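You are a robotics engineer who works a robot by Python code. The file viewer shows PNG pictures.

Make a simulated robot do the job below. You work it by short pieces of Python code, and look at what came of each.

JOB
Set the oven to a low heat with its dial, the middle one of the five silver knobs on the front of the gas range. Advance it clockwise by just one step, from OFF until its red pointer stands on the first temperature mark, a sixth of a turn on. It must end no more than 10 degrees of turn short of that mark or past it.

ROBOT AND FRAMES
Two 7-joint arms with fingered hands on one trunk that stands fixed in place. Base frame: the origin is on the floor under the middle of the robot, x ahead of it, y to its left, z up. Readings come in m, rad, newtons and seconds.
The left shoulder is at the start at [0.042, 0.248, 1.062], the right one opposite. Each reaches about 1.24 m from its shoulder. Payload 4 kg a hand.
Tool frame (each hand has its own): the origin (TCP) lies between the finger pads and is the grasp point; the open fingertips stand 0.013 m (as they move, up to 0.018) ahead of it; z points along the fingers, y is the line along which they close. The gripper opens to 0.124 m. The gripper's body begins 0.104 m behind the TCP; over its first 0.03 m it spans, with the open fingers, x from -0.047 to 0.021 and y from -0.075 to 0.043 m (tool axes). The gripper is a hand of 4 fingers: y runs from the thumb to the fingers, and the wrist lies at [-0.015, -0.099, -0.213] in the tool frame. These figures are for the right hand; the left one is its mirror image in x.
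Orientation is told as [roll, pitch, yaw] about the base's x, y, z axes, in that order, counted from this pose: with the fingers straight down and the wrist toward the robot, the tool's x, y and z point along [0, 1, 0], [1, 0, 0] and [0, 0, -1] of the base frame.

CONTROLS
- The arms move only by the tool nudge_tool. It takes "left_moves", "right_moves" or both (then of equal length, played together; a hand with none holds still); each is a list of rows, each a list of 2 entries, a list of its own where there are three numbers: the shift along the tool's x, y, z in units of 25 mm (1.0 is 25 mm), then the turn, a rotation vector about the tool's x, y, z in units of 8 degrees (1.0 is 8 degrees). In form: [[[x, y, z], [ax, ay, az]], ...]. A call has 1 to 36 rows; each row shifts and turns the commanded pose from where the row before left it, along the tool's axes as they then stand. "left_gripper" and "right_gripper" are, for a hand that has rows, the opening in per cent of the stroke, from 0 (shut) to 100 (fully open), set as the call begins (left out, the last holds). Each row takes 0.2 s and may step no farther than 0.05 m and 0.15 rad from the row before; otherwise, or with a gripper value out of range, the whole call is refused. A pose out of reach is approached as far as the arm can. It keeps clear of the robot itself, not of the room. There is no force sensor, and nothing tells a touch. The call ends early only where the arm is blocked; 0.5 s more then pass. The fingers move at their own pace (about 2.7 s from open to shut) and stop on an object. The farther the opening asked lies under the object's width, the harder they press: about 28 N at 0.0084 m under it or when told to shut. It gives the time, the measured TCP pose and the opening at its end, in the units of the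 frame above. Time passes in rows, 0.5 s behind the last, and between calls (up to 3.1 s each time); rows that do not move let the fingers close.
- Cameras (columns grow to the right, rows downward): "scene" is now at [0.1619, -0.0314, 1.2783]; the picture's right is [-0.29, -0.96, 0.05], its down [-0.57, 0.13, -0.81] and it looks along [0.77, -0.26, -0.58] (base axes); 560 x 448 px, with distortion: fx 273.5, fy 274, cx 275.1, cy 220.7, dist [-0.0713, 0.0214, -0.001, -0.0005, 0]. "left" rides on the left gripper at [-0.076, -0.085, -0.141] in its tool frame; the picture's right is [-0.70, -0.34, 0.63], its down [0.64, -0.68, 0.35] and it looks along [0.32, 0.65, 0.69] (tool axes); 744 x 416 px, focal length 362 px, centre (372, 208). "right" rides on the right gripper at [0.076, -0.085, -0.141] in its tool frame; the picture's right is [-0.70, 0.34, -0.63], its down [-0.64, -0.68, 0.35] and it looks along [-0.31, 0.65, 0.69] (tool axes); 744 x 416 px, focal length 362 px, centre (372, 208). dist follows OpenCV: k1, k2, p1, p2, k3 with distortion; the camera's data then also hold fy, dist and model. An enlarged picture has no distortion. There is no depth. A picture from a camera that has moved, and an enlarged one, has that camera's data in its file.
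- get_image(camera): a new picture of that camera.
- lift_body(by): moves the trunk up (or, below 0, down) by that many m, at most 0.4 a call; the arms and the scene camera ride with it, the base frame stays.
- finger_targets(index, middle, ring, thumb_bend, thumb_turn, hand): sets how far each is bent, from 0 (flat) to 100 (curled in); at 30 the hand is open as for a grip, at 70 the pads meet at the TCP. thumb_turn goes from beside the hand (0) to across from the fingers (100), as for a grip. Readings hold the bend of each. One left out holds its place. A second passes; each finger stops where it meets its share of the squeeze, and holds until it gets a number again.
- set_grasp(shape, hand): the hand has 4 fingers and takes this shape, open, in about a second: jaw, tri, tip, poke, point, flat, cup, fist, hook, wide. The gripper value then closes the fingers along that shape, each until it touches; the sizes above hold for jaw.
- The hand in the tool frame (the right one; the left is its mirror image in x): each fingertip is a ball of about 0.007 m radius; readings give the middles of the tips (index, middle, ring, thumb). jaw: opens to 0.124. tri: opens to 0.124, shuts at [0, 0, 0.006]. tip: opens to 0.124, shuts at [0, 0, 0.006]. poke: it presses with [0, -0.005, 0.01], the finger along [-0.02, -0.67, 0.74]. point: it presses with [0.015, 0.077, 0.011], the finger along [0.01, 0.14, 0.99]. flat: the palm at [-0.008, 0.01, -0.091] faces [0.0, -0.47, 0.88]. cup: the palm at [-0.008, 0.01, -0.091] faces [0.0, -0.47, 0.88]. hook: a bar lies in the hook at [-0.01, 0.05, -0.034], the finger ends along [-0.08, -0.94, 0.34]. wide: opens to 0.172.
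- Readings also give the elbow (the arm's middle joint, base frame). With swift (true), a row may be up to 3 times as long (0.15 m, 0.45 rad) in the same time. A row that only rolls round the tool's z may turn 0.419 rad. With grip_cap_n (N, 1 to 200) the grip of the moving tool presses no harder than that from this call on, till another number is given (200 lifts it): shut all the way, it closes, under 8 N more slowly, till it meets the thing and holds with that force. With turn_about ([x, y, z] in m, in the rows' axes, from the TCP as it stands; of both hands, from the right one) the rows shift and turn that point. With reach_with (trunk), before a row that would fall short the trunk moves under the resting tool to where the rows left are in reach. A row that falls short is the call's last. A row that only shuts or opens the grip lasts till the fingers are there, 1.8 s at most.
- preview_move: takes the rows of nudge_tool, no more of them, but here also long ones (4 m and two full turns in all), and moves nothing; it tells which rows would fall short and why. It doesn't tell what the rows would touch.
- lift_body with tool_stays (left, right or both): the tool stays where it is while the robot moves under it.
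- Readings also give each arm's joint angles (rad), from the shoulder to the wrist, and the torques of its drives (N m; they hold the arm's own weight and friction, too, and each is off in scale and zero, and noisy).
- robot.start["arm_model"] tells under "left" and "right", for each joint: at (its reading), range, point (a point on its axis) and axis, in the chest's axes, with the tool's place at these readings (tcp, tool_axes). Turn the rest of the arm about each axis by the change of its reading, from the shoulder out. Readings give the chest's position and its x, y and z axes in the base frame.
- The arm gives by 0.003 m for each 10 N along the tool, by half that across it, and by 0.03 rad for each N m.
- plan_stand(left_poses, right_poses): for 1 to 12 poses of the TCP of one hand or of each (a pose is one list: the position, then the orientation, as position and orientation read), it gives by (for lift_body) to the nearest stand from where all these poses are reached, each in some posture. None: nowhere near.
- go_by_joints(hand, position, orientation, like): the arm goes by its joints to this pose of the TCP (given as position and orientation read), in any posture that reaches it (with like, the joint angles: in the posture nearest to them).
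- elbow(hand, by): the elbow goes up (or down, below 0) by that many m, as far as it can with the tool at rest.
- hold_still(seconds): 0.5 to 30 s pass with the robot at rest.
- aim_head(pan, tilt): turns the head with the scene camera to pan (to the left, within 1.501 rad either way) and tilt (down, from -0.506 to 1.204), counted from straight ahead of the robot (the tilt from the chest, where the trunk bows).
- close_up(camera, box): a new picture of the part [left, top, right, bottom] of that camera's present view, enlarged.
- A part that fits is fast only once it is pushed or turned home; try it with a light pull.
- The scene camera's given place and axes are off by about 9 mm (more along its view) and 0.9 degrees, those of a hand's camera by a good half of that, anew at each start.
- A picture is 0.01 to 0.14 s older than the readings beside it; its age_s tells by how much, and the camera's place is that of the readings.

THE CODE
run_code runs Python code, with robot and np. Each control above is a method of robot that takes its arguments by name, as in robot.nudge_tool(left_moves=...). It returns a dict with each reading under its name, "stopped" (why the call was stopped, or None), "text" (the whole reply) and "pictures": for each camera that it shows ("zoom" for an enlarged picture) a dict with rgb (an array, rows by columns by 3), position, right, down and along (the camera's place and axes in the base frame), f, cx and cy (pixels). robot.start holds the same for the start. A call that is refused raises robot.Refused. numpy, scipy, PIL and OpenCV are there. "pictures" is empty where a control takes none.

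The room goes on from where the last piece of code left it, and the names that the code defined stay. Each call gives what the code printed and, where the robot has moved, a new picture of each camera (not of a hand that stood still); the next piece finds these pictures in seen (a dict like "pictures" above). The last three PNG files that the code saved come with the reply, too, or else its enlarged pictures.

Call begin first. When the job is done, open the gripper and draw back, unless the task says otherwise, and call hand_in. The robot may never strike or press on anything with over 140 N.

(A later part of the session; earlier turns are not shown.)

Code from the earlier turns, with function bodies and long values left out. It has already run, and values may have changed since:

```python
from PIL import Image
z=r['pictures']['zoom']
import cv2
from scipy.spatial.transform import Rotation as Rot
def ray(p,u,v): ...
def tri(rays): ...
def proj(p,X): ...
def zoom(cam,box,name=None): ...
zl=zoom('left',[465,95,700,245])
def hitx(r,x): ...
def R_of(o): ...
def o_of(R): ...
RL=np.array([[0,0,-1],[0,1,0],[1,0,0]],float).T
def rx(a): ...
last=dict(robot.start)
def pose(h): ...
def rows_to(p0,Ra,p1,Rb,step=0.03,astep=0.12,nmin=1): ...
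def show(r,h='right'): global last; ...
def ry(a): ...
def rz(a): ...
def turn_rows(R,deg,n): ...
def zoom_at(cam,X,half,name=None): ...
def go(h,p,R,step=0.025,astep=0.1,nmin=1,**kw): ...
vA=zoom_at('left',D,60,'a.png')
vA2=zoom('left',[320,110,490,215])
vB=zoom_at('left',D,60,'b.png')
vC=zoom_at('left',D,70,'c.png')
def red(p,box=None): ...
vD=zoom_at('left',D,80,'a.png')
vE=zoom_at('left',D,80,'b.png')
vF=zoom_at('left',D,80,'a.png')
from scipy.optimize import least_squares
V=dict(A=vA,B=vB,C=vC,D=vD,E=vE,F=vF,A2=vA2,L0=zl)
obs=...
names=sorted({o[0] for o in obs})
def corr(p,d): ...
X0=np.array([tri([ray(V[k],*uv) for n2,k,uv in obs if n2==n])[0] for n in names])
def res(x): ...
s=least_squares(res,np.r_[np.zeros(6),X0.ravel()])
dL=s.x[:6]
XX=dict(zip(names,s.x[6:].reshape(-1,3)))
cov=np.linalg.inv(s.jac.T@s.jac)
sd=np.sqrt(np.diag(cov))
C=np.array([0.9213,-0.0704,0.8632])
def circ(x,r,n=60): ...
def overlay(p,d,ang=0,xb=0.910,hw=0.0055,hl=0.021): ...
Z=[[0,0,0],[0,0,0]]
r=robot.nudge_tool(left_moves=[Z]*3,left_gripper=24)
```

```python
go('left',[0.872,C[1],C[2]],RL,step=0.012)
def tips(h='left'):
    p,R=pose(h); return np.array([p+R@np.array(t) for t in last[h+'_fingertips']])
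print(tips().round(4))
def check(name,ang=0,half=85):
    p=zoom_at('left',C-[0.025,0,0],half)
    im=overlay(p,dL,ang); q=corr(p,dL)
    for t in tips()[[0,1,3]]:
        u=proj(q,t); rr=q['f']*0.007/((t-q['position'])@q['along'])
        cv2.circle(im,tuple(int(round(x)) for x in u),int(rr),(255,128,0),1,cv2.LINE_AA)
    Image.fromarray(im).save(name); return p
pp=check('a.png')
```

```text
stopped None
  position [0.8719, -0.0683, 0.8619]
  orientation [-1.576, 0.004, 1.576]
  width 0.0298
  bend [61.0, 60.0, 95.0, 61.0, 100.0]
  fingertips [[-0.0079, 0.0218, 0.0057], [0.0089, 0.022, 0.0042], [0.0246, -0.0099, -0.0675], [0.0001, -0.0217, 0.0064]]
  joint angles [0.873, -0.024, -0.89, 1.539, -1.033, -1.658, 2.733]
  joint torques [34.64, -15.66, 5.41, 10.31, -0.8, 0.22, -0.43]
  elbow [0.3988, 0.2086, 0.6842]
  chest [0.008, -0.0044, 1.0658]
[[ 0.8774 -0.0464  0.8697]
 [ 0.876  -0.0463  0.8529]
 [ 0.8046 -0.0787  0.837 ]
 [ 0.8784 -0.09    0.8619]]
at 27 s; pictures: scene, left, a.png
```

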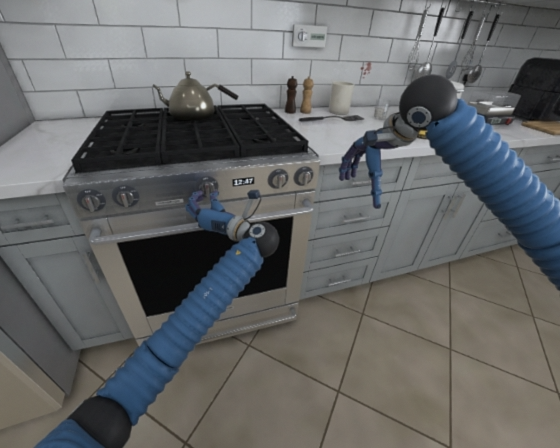

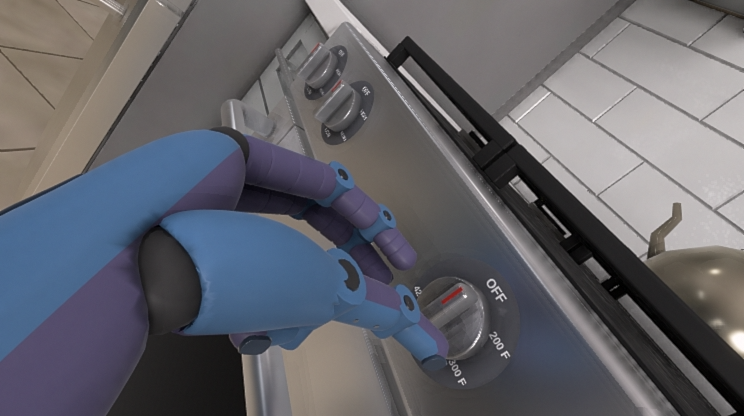

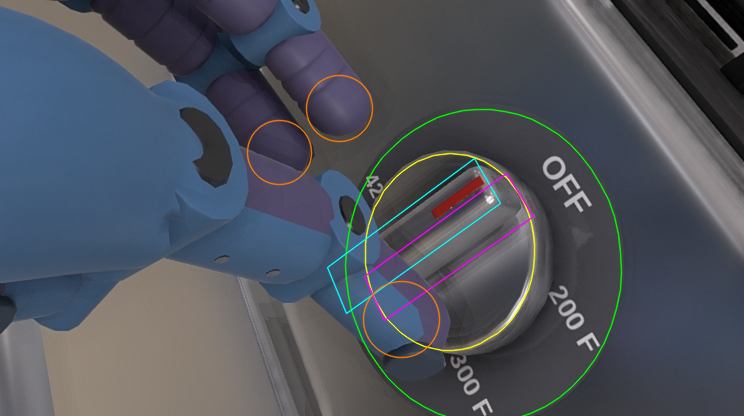

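```python
go('left',[0.884,C[1],C[2]],RL,step=0.004)
go('left',[0.8935,C[1],C[2]],RL,step=0.003)
r=robot.hold_still(seconds=0.5); show(r,'left')
print(tips().round(4))
pp=check('a.png')
zz=zoom('scene',[170,163,245,223],'b.png')
```

```text
stopped None
  position [0.8834, -0.0719, 0.8635]
  orientation [-1.564, -0.003, 1.568]
  width 0.0298
  bend [61.0, 60.0, 95.0, 61.0, 100.0]
  fingertips [[-0.0079, 0.0218, 0.0057], [0.0089, 0.022, 0.0042], [0.0246, -0.0099, -0.0675], [0.0001, -0.0217, 0.0064]]
  joint angles [0.902, -0.019, -0.904, 1.517, -0.997, -1.66, 2.74]
  joint torques [35.74, -14.82, 5.55, 9.97, -0.96, 0.19, -0.36]
  elbow [0.4138, 0.2088, 0.6965]
  chest [0.0074, -0.0039, 1.0646]
stopped None
  position [0.8933, -0.0699, 0.8628]
  orientation [-1.574, 0.0, 1.578]
  width 0.0298
  bend [61.0, 60.0, 95.0, 61.0, 100.0]
  fingertips [[-0.0079, 0.0218, 0.0057], [0.0089, 0.022, 0.0042], [0.0246, -0.0099, -0.0675], [0.0001, -0.0217, 0.0064]]
  joint angles [0.911, -0.024, -0.897, 1.487, -1.002, -1.649, 2.758]
  joint torques [36.09, -14.7, 5.92, 9.79, -0.87, 0.17, -0.34]
  elbow [0.4144, 0.2054, 0.6993]
  chest [0.0075, -0.0041, 1.0646]
stopped None
  position [0.8932, -0.07, 0.8629]
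  orientation [-1.574, 0.001, 1.578]
  width 0.0298
  bend [61.0, 60.0, 95.0, 61.0, 100.0]
  fingertips [[-0.0079, 0.0218, 0.0057], [0.0089, 0.022, 0.0042], [0.0246, -0.0099, -0.0675], [0.0001, -0.0217, 0.0064]]
  joint angles [0.911, -0.024, -0.897, 1.487, -1.002, -1.649, 2.758]
  joint torques [35.61, -14.69, 5.55, 10.37, -0.91, 0.13, -0.41]
  elbow [0.4144, 0.2054, 0.6993]
  chest [0.0074, -0.004, 1.0646]
[[ 0.8987 -0.0482  0.8708]
 [ 0.8973 -0.048   0.854 ]
 [ 0.8259 -0.0804  0.8381]
 [ 0.8998 -0.0917  0.8628]]
at 30 s; pictures: scene, left, a.png, b.png
```

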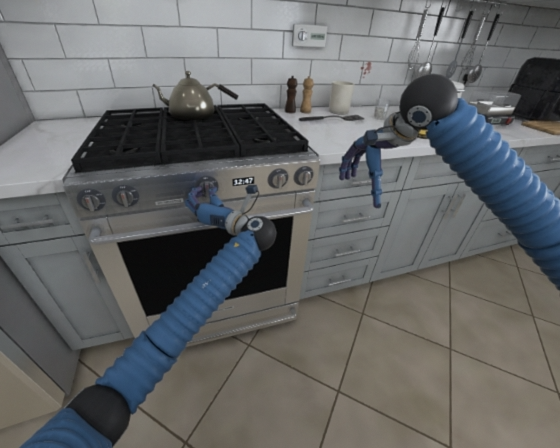

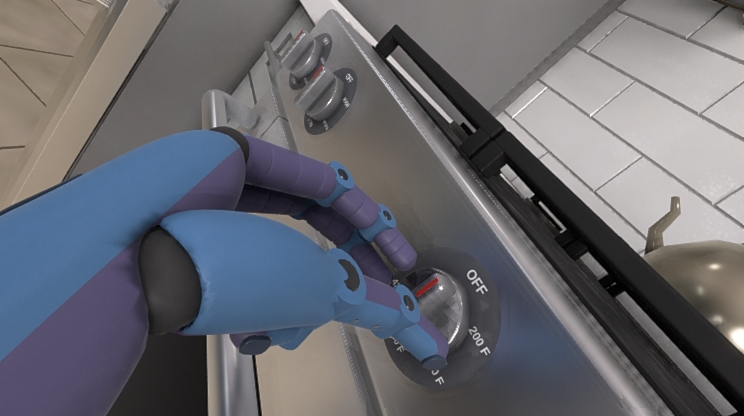

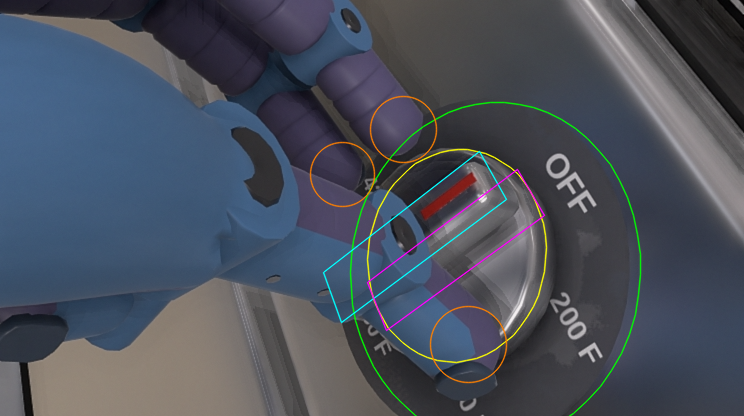

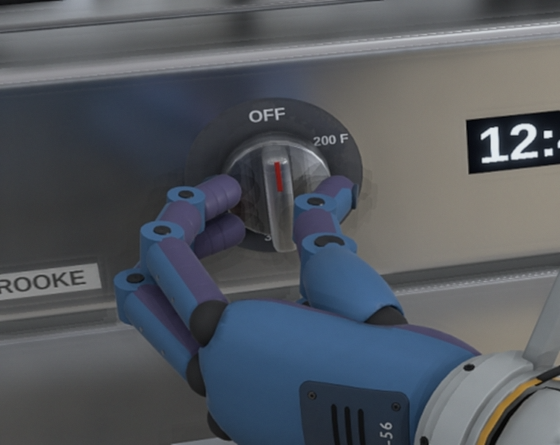

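```python
r=robot.nudge_tool(left_moves=[[[0,0,0.06],[0,0,0]]]*2); show(r,'left')
r=robot.nudge_tool(left_moves=[Z]*6,left_gripper=0,grip_cap_n=18); show(r,'left')
print(tips().round(4))
pp=check('a.png')
zz=zoom('scene',[170,163,245,223],'b.png')
```

```text
stopped None
  position [0.8966, -0.0697, 0.8631]
  orientation [-1.574, 0.001, 1.578]
  width 0.0298
  bend [61.0, 60.0, 95.0, 61.0, 100.0]
  fingertips [[-0.0079, 0.0218, 0.0057], [0.0089, 0.022, 0.0042], [0.0246, -0.0099, -0.0675], [0.0001, -0.0217, 0.0064]]
  joint angles [0.915, -0.028, -0.895, 1.478, -1.0, -1.644, 2.761]
  joint torques [35.79, -14.89, 5.69, 9.74, -0.83, 0.15, -0.38]
  elbow [0.4167, 0.2058, 0.701]
  chest [0.0075, -0.004, 1.0646]
stopped None
  position [0.8965, -0.0701, 0.8629]
  orientation [-1.573, 0.0, 1.577]
  width 0.008
  bend [68.0, 68.0, 100.0, 67.0, 100.0]
  fingertips [[-0.0087, 0.0101, 0.0049], [0.0089, 0.0105, 0.0032], [0.0242, -0.0075, -0.0796], [-0.0001, -0.0115, 0.0072]]
  joint angles [0.915, -0.028, -0.895, 1.478, -1.0, -1.646, 2.761]
  joint torques [36.0, -12.95, 6.15, 9.86, -1.04, -0.03, -0.4]
  elbow [0.4167, 0.2058, 0.701]
  chest [0.0074, -0.0042, 1.0646]
[[ 0.9013 -0.06    0.8716]
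 [ 0.8997 -0.0596  0.854 ]
 [ 0.817  -0.0781  0.8385]
 [ 0.9038 -0.0816  0.863 ]]
at 33 s; pictures: scene, left, a.png, b.png
```

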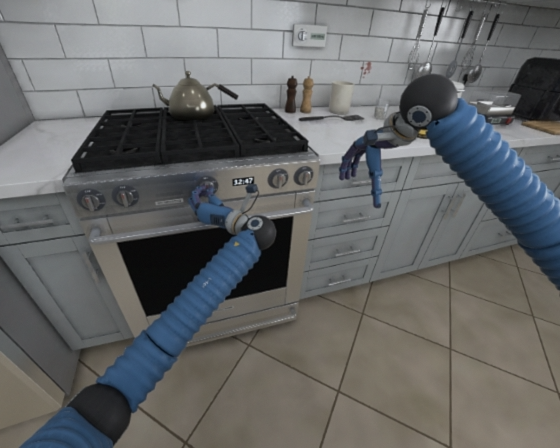

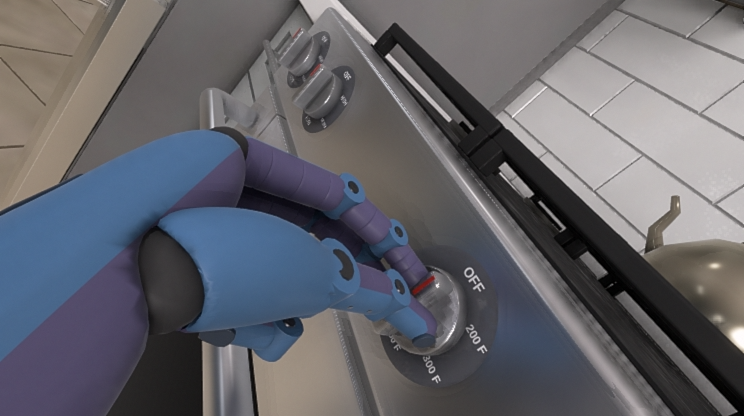

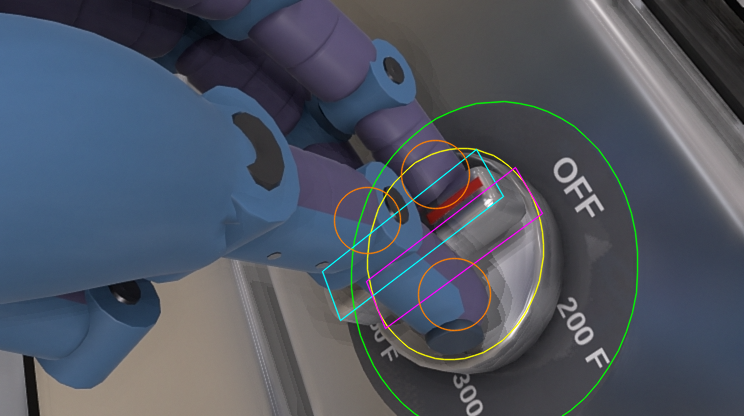

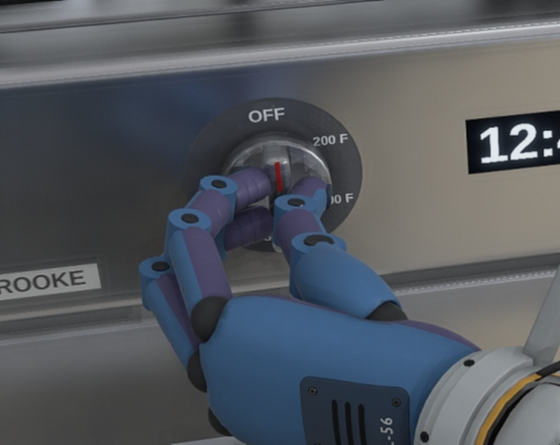

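```python
def pointer(p,d=None):
    q=corr(p,d) if d is not None else p
    px=red(p); W=np.array([hitx(ray(q,*u),0.8952) for u in px])
    a=np.c_[-(W[:,1]-C[1]),W[:,2]-C[2]]; m=a.mean(0)
    w,v=np.linalg.eigh(np.cov(a.T)); e=v[:,1]
    if e[0]+e[1]<0: e=-e
    return dict(centroid=round(float(np.degrees(np.arctan2(*m))),1),axis=round(float(np.degrees(np.arctan2(*e))),1),r=round(float(np.hypot(*m)),4),n=len(px))
for k in 'ABCDEF': print(k,pointer(V[k],dL))
print('now',pointer(pp,dL),'scene',pointer(zz),pointer(z))
def roll():
    p,R=pose('left'); return np.degrees(Rot.from_matrix(R@RL.T).as_rotvec()).round(1)
r=robot.nudge_tool(left_moves=[[[0,0,0],[0,0,0.5]]]*5); show(r,'left'); print(roll())
pp=check('a.png',20); zz=zoom('scene',[170,163,245,223],'b.png')
print('now',pointer(pp,dL),'scene',pointer(zz))
```

```text
A {'centroid': -1.3, 'axis': -0.1, 'r': 0.0137, 'n': 618}
B {'centroid': -2.2, 'axis': 0.0, 'r': 0.013, 'n': 395}
C {'centroid': 0.2, 'axis': -0.2, 'r': 0.0128, 'n': 629}
D {'centroid': -1.5, 'axis': 0.2, 'r': 0.0139, 'n': 510}
E {'centroid': -1.4, 'axis': 0.2, 'r': 0.0128, 'n': 495}
F {'centroid': 0.3, 'axis': -0.1, 'r': 0.0133, 'n': 328}
now {'centroid': 1.4, 'axis': 0.5, 'r': 0.0124, 'n': 662} scene {'centroid': -16.9, 'axis': -0.8, 'r': 0.0226, 'n': 126} {'centroid': -18.1, 'axis': -0.1, 'r': 0.0221, 'n': 242}
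stopped None
  position [0.8971, -0.0705, 0.8644]
  orientation [-1.569, -0.35, 1.578]
  width 0.0076
  bend [68.0, 69.0, 100.0, 67.0, 100.0]
  fingertips [[-0.0087, 0.0101, 0.0049], [0.0089, 0.0105, 0.0032], [0.0242, -0.0075, -0.0796], [-0.0001, -0.0115, 0.0072]]
  joint angles [0.969, 0.051, -1.028, 1.466, -1.075, -1.634, 2.569]
  joint torques [36.87, -9.02, 7.85, 8.98, -0.86, -0.13, -0.36]
  elbow [0.4336, 0.2412, 0.7176]
  chest [0.0075, -0.0039, 1.0646]
[20.1  0.2  0.4]
now {'centroid': 18.6, 'axis': 18.6, 'r': 0.0132, 'n': 673} scene {'centroid': -5.6, 'axis': 18.1, 'r': 0.0211, 'n': 113}
at 34 s; pictures: scene, left, a.png, b.png
```

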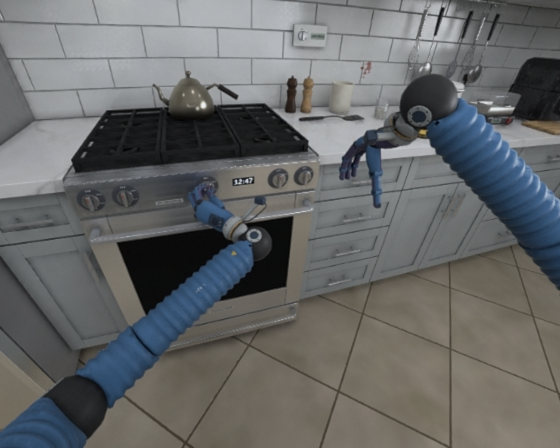

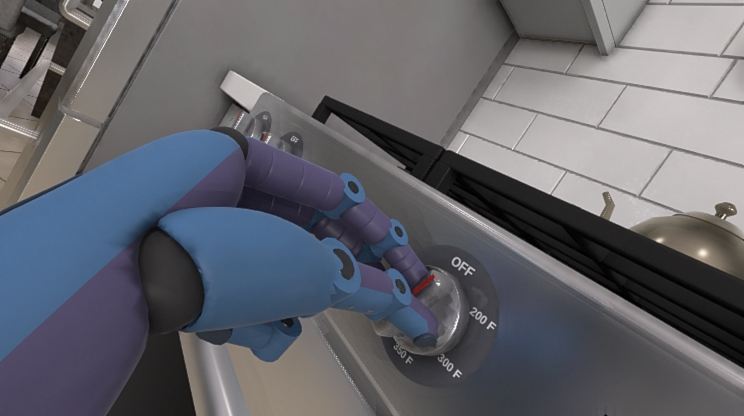

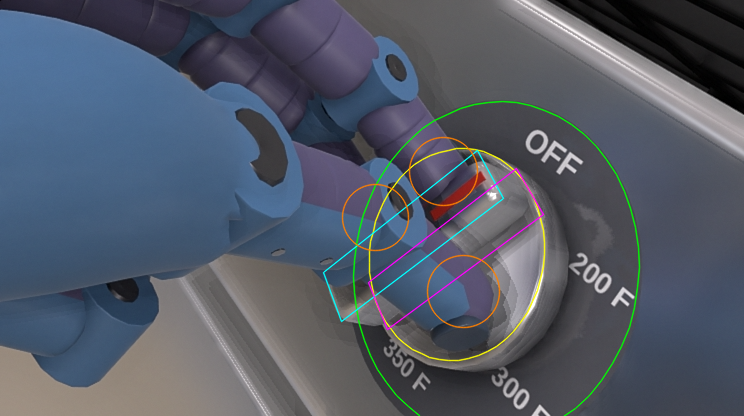

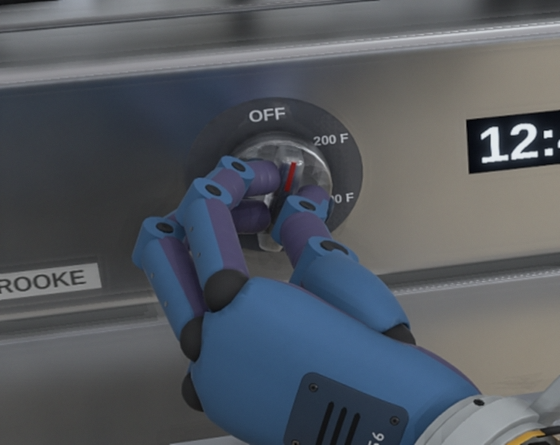

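```python
r=robot.nudge_tool(left_moves=[[[0,0,0],[0,0,0.5]]]*10); show(r,'left'); print(roll())
pp=check('a.png',60); zz=zoom('scene',[170,163,245,223],'b.png')
print('now',pointer(pp,dL))
try: print('scene',pointer(zz))
except Exception as e: print(e)
```

```text
stopped None
  position [0.897, -0.0705, 0.8644]
  orientation [-1.577, -1.046, 1.58]
  width 0.0074
  bend [68.0, 69.0, 100.0, 67.0, 100.0]
  fingertips [[-0.0092, 0.0089, 0.0048], [0.009, 0.009, 0.0037], [0.0242, -0.0075, -0.0796], [-0.0001, -0.0115, 0.0072]]
  joint angles [1.07, 0.209, -1.253, 1.496, -1.199, -1.485, 2.162]
  joint torques [39.31, -4.01, 10.94, 7.49, -1.02, -0.54, -0.37]
  elbow [0.4578, 0.3207, 0.7613]
  chest [0.0091, -0.0043, 1.0665]
[59.9 -0.   0.3]
now {'centroid': 61.2, 'axis': 58.3, 'r': 0.0126, 'n': 625}
scene {'centroid': 21.4, 'axis': 57.4, 'r': 0.0161, 'n': 119}
at 37 s; pictures: scene, left, a.png, b.png
```

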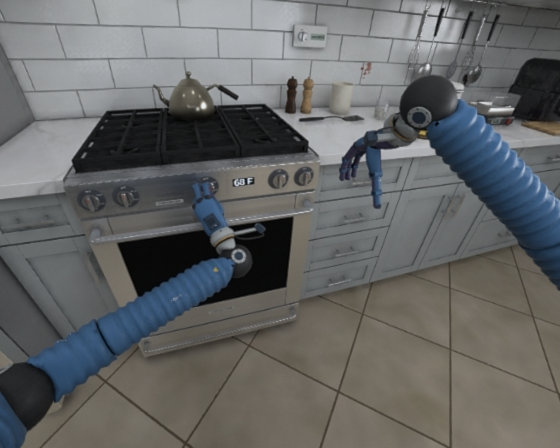

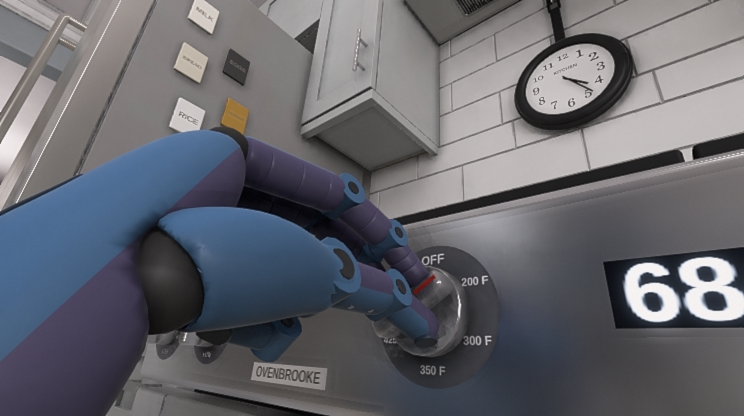

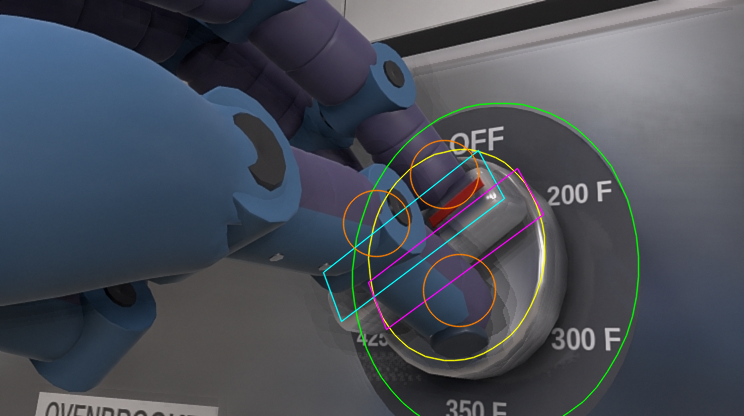

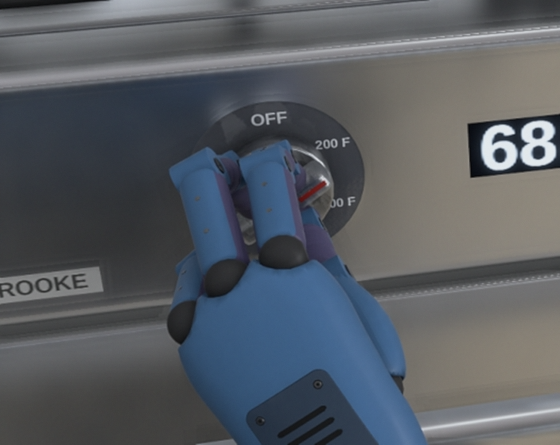

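```python
r=robot.nudge_tool(left_moves=[[[0,0,0],[0,0,0.19]]]); print(roll())
r=robot.nudge_tool(left_moves=[Z]*6,left_gripper=28); show(r,'left')
assert last['left_width']>0.025
r=robot.nudge_tool(left_moves=[[[0,0,-0.3],[0,0,0]]]*4+[[[0,0,-0.6],[0,0,0]]]*4); show(r,'left')
pp=check('a.png',60); Image.fromarray(pp['rgb']).save('b.png')
print('now',pointer(pp,dL))
```

```text
[59.9 -0.   0.3]
stopped None
  position [0.8964, -0.0706, 0.8644]
  orientation [-1.569, -1.074, 1.572]
  width 0.0352
  bend [59.0, 59.0, 95.0, 58.0, 100.0]
  fingertips [[-0.0085, 0.0236, 0.005], [0.0084, 0.025, 0.0039], [0.0237, -0.0105, -0.0675], [0.0004, -0.0257, 0.0073]]
  joint angles [1.075, 0.215, -1.258, 1.499, -1.199, -1.475, 2.142]
  joint torques [37.9, -5.66, 9.59, 7.39, -0.87, -0.15, -0.32]
  elbow [0.4608, 0.3249, 0.7596]
  chest [0.0089, -0.0041, 1.0665]
stopped None
  position [0.8072, -0.0693, 0.8632]
  orientation [-1.569, -1.072, 1.569]
  width 0.0352
  bend [59.0, 59.0, 95.0, 58.0, 100.0]
  fingertips [[-0.0085, 0.0236, 0.005], [0.0084, 0.025, 0.0039], [0.0237, -0.0105, -0.0675], [0.0004, -0.0257, 0.0073]]
  joint angles [1.005, 0.265, -1.286, 1.712, -1.243, -1.564, 2.019]
  joint torques [34.01, -5.09, 9.16, 7.76, -0.89, -0.14, -0.31]
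  elbow [0.4312, 0.3545, 0.7327]
  chest [0.0086, -0.004, 1.0663]
now {'centroid': 60.1, 'axis': 58.9, 'r': 0.0131, 'n': 440}
at 42 s; pictures: scene, left, a.png, b.png
```

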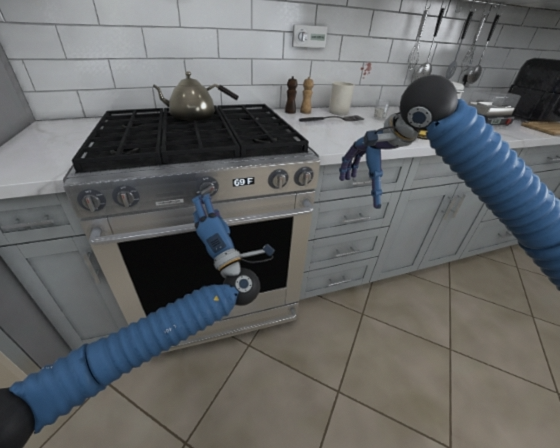

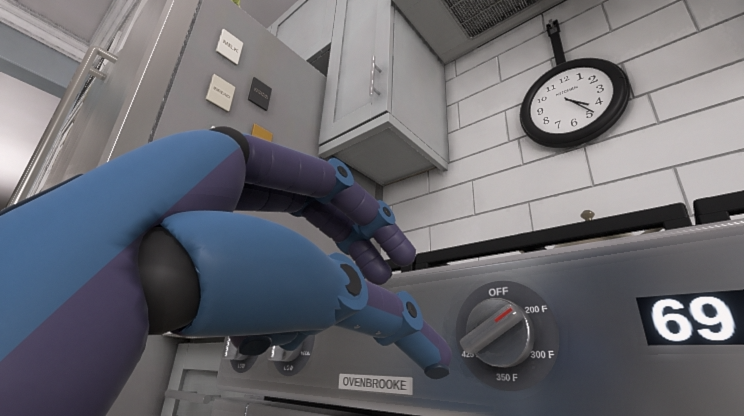

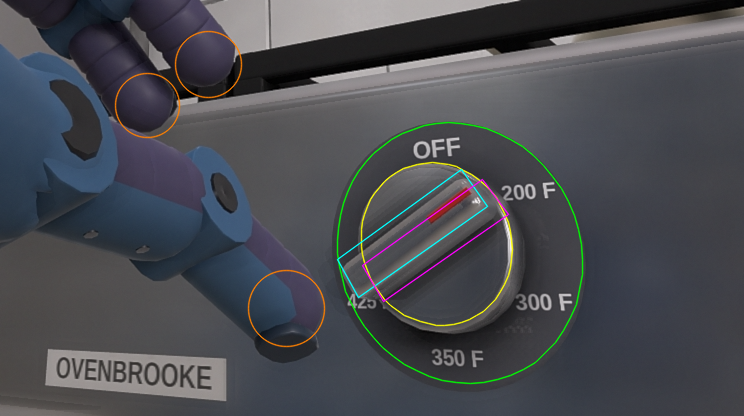

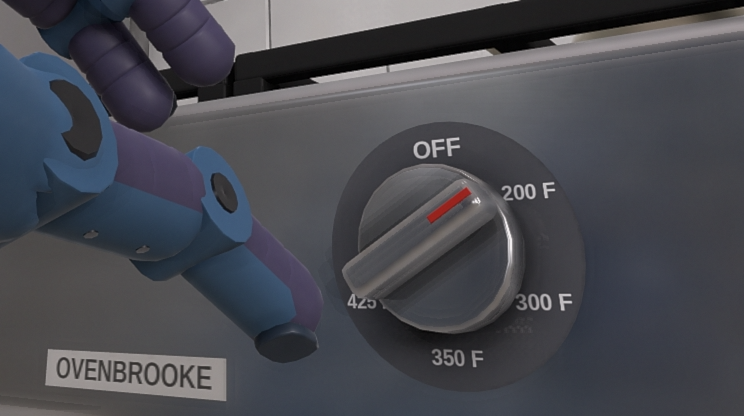

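```python
go('left',[0.70,-0.06,0.865],rx(60)@RL)
r=robot.set_grasp(shape='jaw',hand='left')
r=robot.hold_still(seconds=5); show(r,'left')
pp=zoom_at('left',C,55); print('hand cam',pointer(pp,dL))
zz=zoom('scene',[178,163,238,211],'a.png'); print('scene',pointer(zz))
zo=zoom('scene',[60,110,330,326],'b.png')
a=zoom('scene',[72,175,147,225]);b=zoom('scene',[255,155,325,205])
Image.fromarray(np.vstack([a['rgb'],b['rgb']])).save('c.png')
```

```text
stopped None
  position [0.6978, -0.0611, 0.8657]
  orientation [-1.572, -1.048, 1.571]
  width 0.0352
  bend [59.0, 59.0, 95.0, 58.0, 100.0]
  fingertips [[-0.0085, 0.0236, 0.005], [0.0084, 0.025, 0.0039], [0.0237, -0.0105, -0.0675], [0.0004, -0.0257, 0.0073]]
  joint angles [0.925, 0.312, -1.333, 1.939, -1.323, -1.67, 1.899]
  joint torques [29.98, -4.49, 8.46, 7.87, -0.81, -0.05, -0.31]
  elbow [0.399, 0.3754, 0.7047]
  chest [0.0069, -0.0046, 1.0661]
stopped None
  position [0.6986, -0.0601, 0.8657]
  orientation [-1.574, -1.048, 1.572]
  width 0.1168
  bend [30.0, 30.0, 30.0, 22.0, 98.0]
  fingertips [[-0.0077, 0.0694, 0.0055], [0.0086, 0.0686, 0.0053], [0.0249, 0.0683, 0.0001], [-0.0005, -0.0694, 0.0009]]
  joint angles [0.925, 0.312, -1.333, 1.937, -1.325, -1.67, 1.901]
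  joint torques [29.86, -4.23, 8.71, 8.17, -0.76, 0.03, -0.34]
  elbow [0.399, 0.3754, 0.7047]
  chest [0.007, -0.0047, 1.0661]
hand cam {'centroid': 61.8, 'axis': 58.6, 'r': 0.0129, 'n': 693}
scene {'centroid': 19.6, 'axis': 58.1, 'r': 0.0151, 'n': 253}
at 50 s; pictures: scene, left, a.png, b.png, c.png
```

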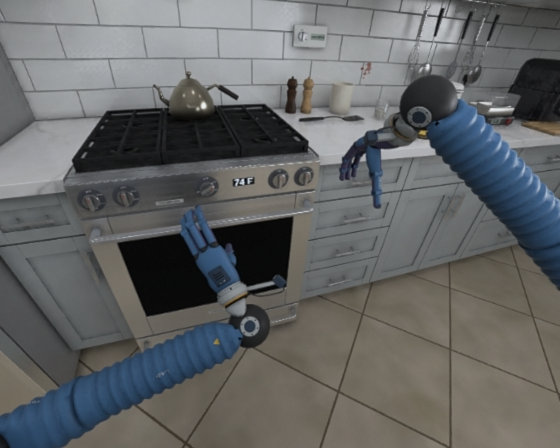

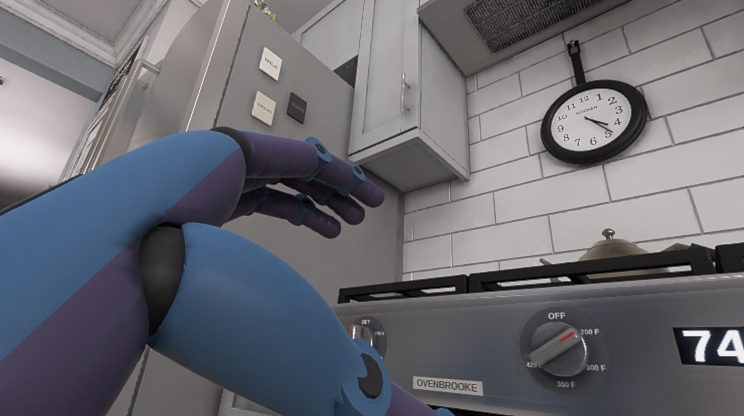

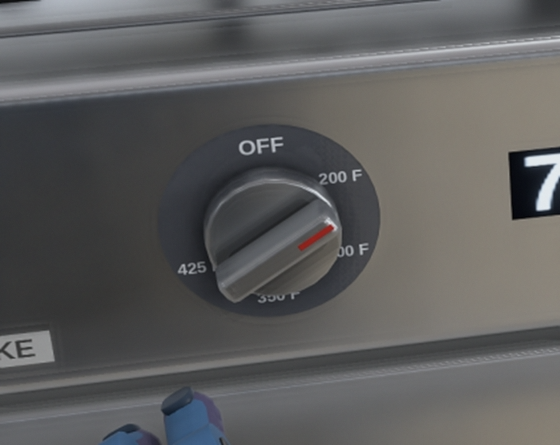

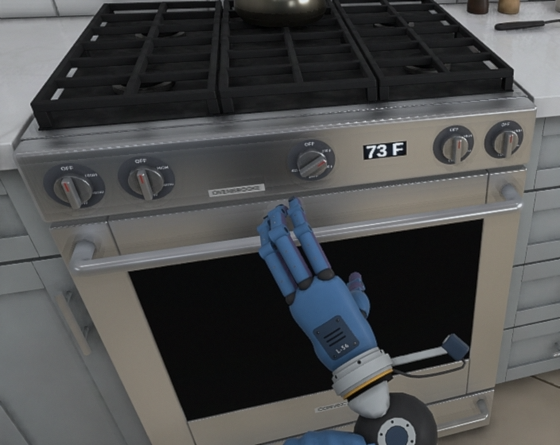

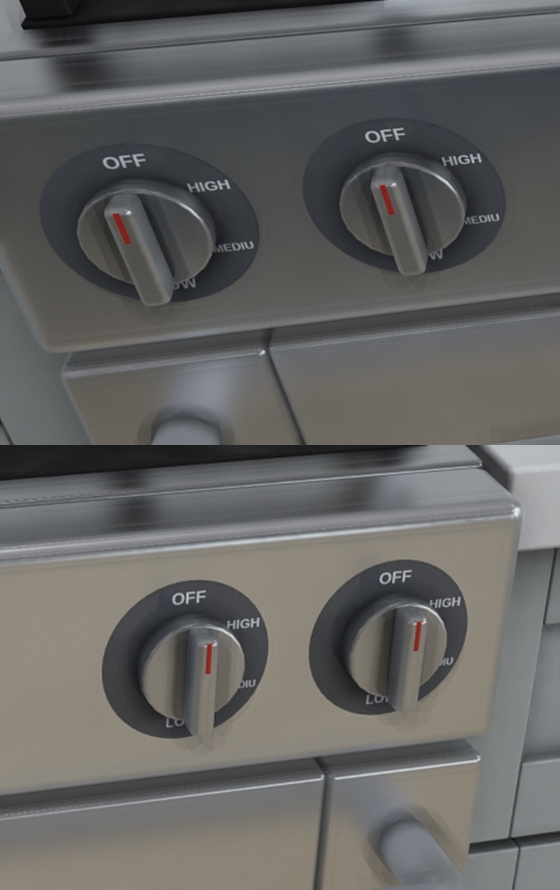

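Request:
hand_in()

```text
Handed in.
```

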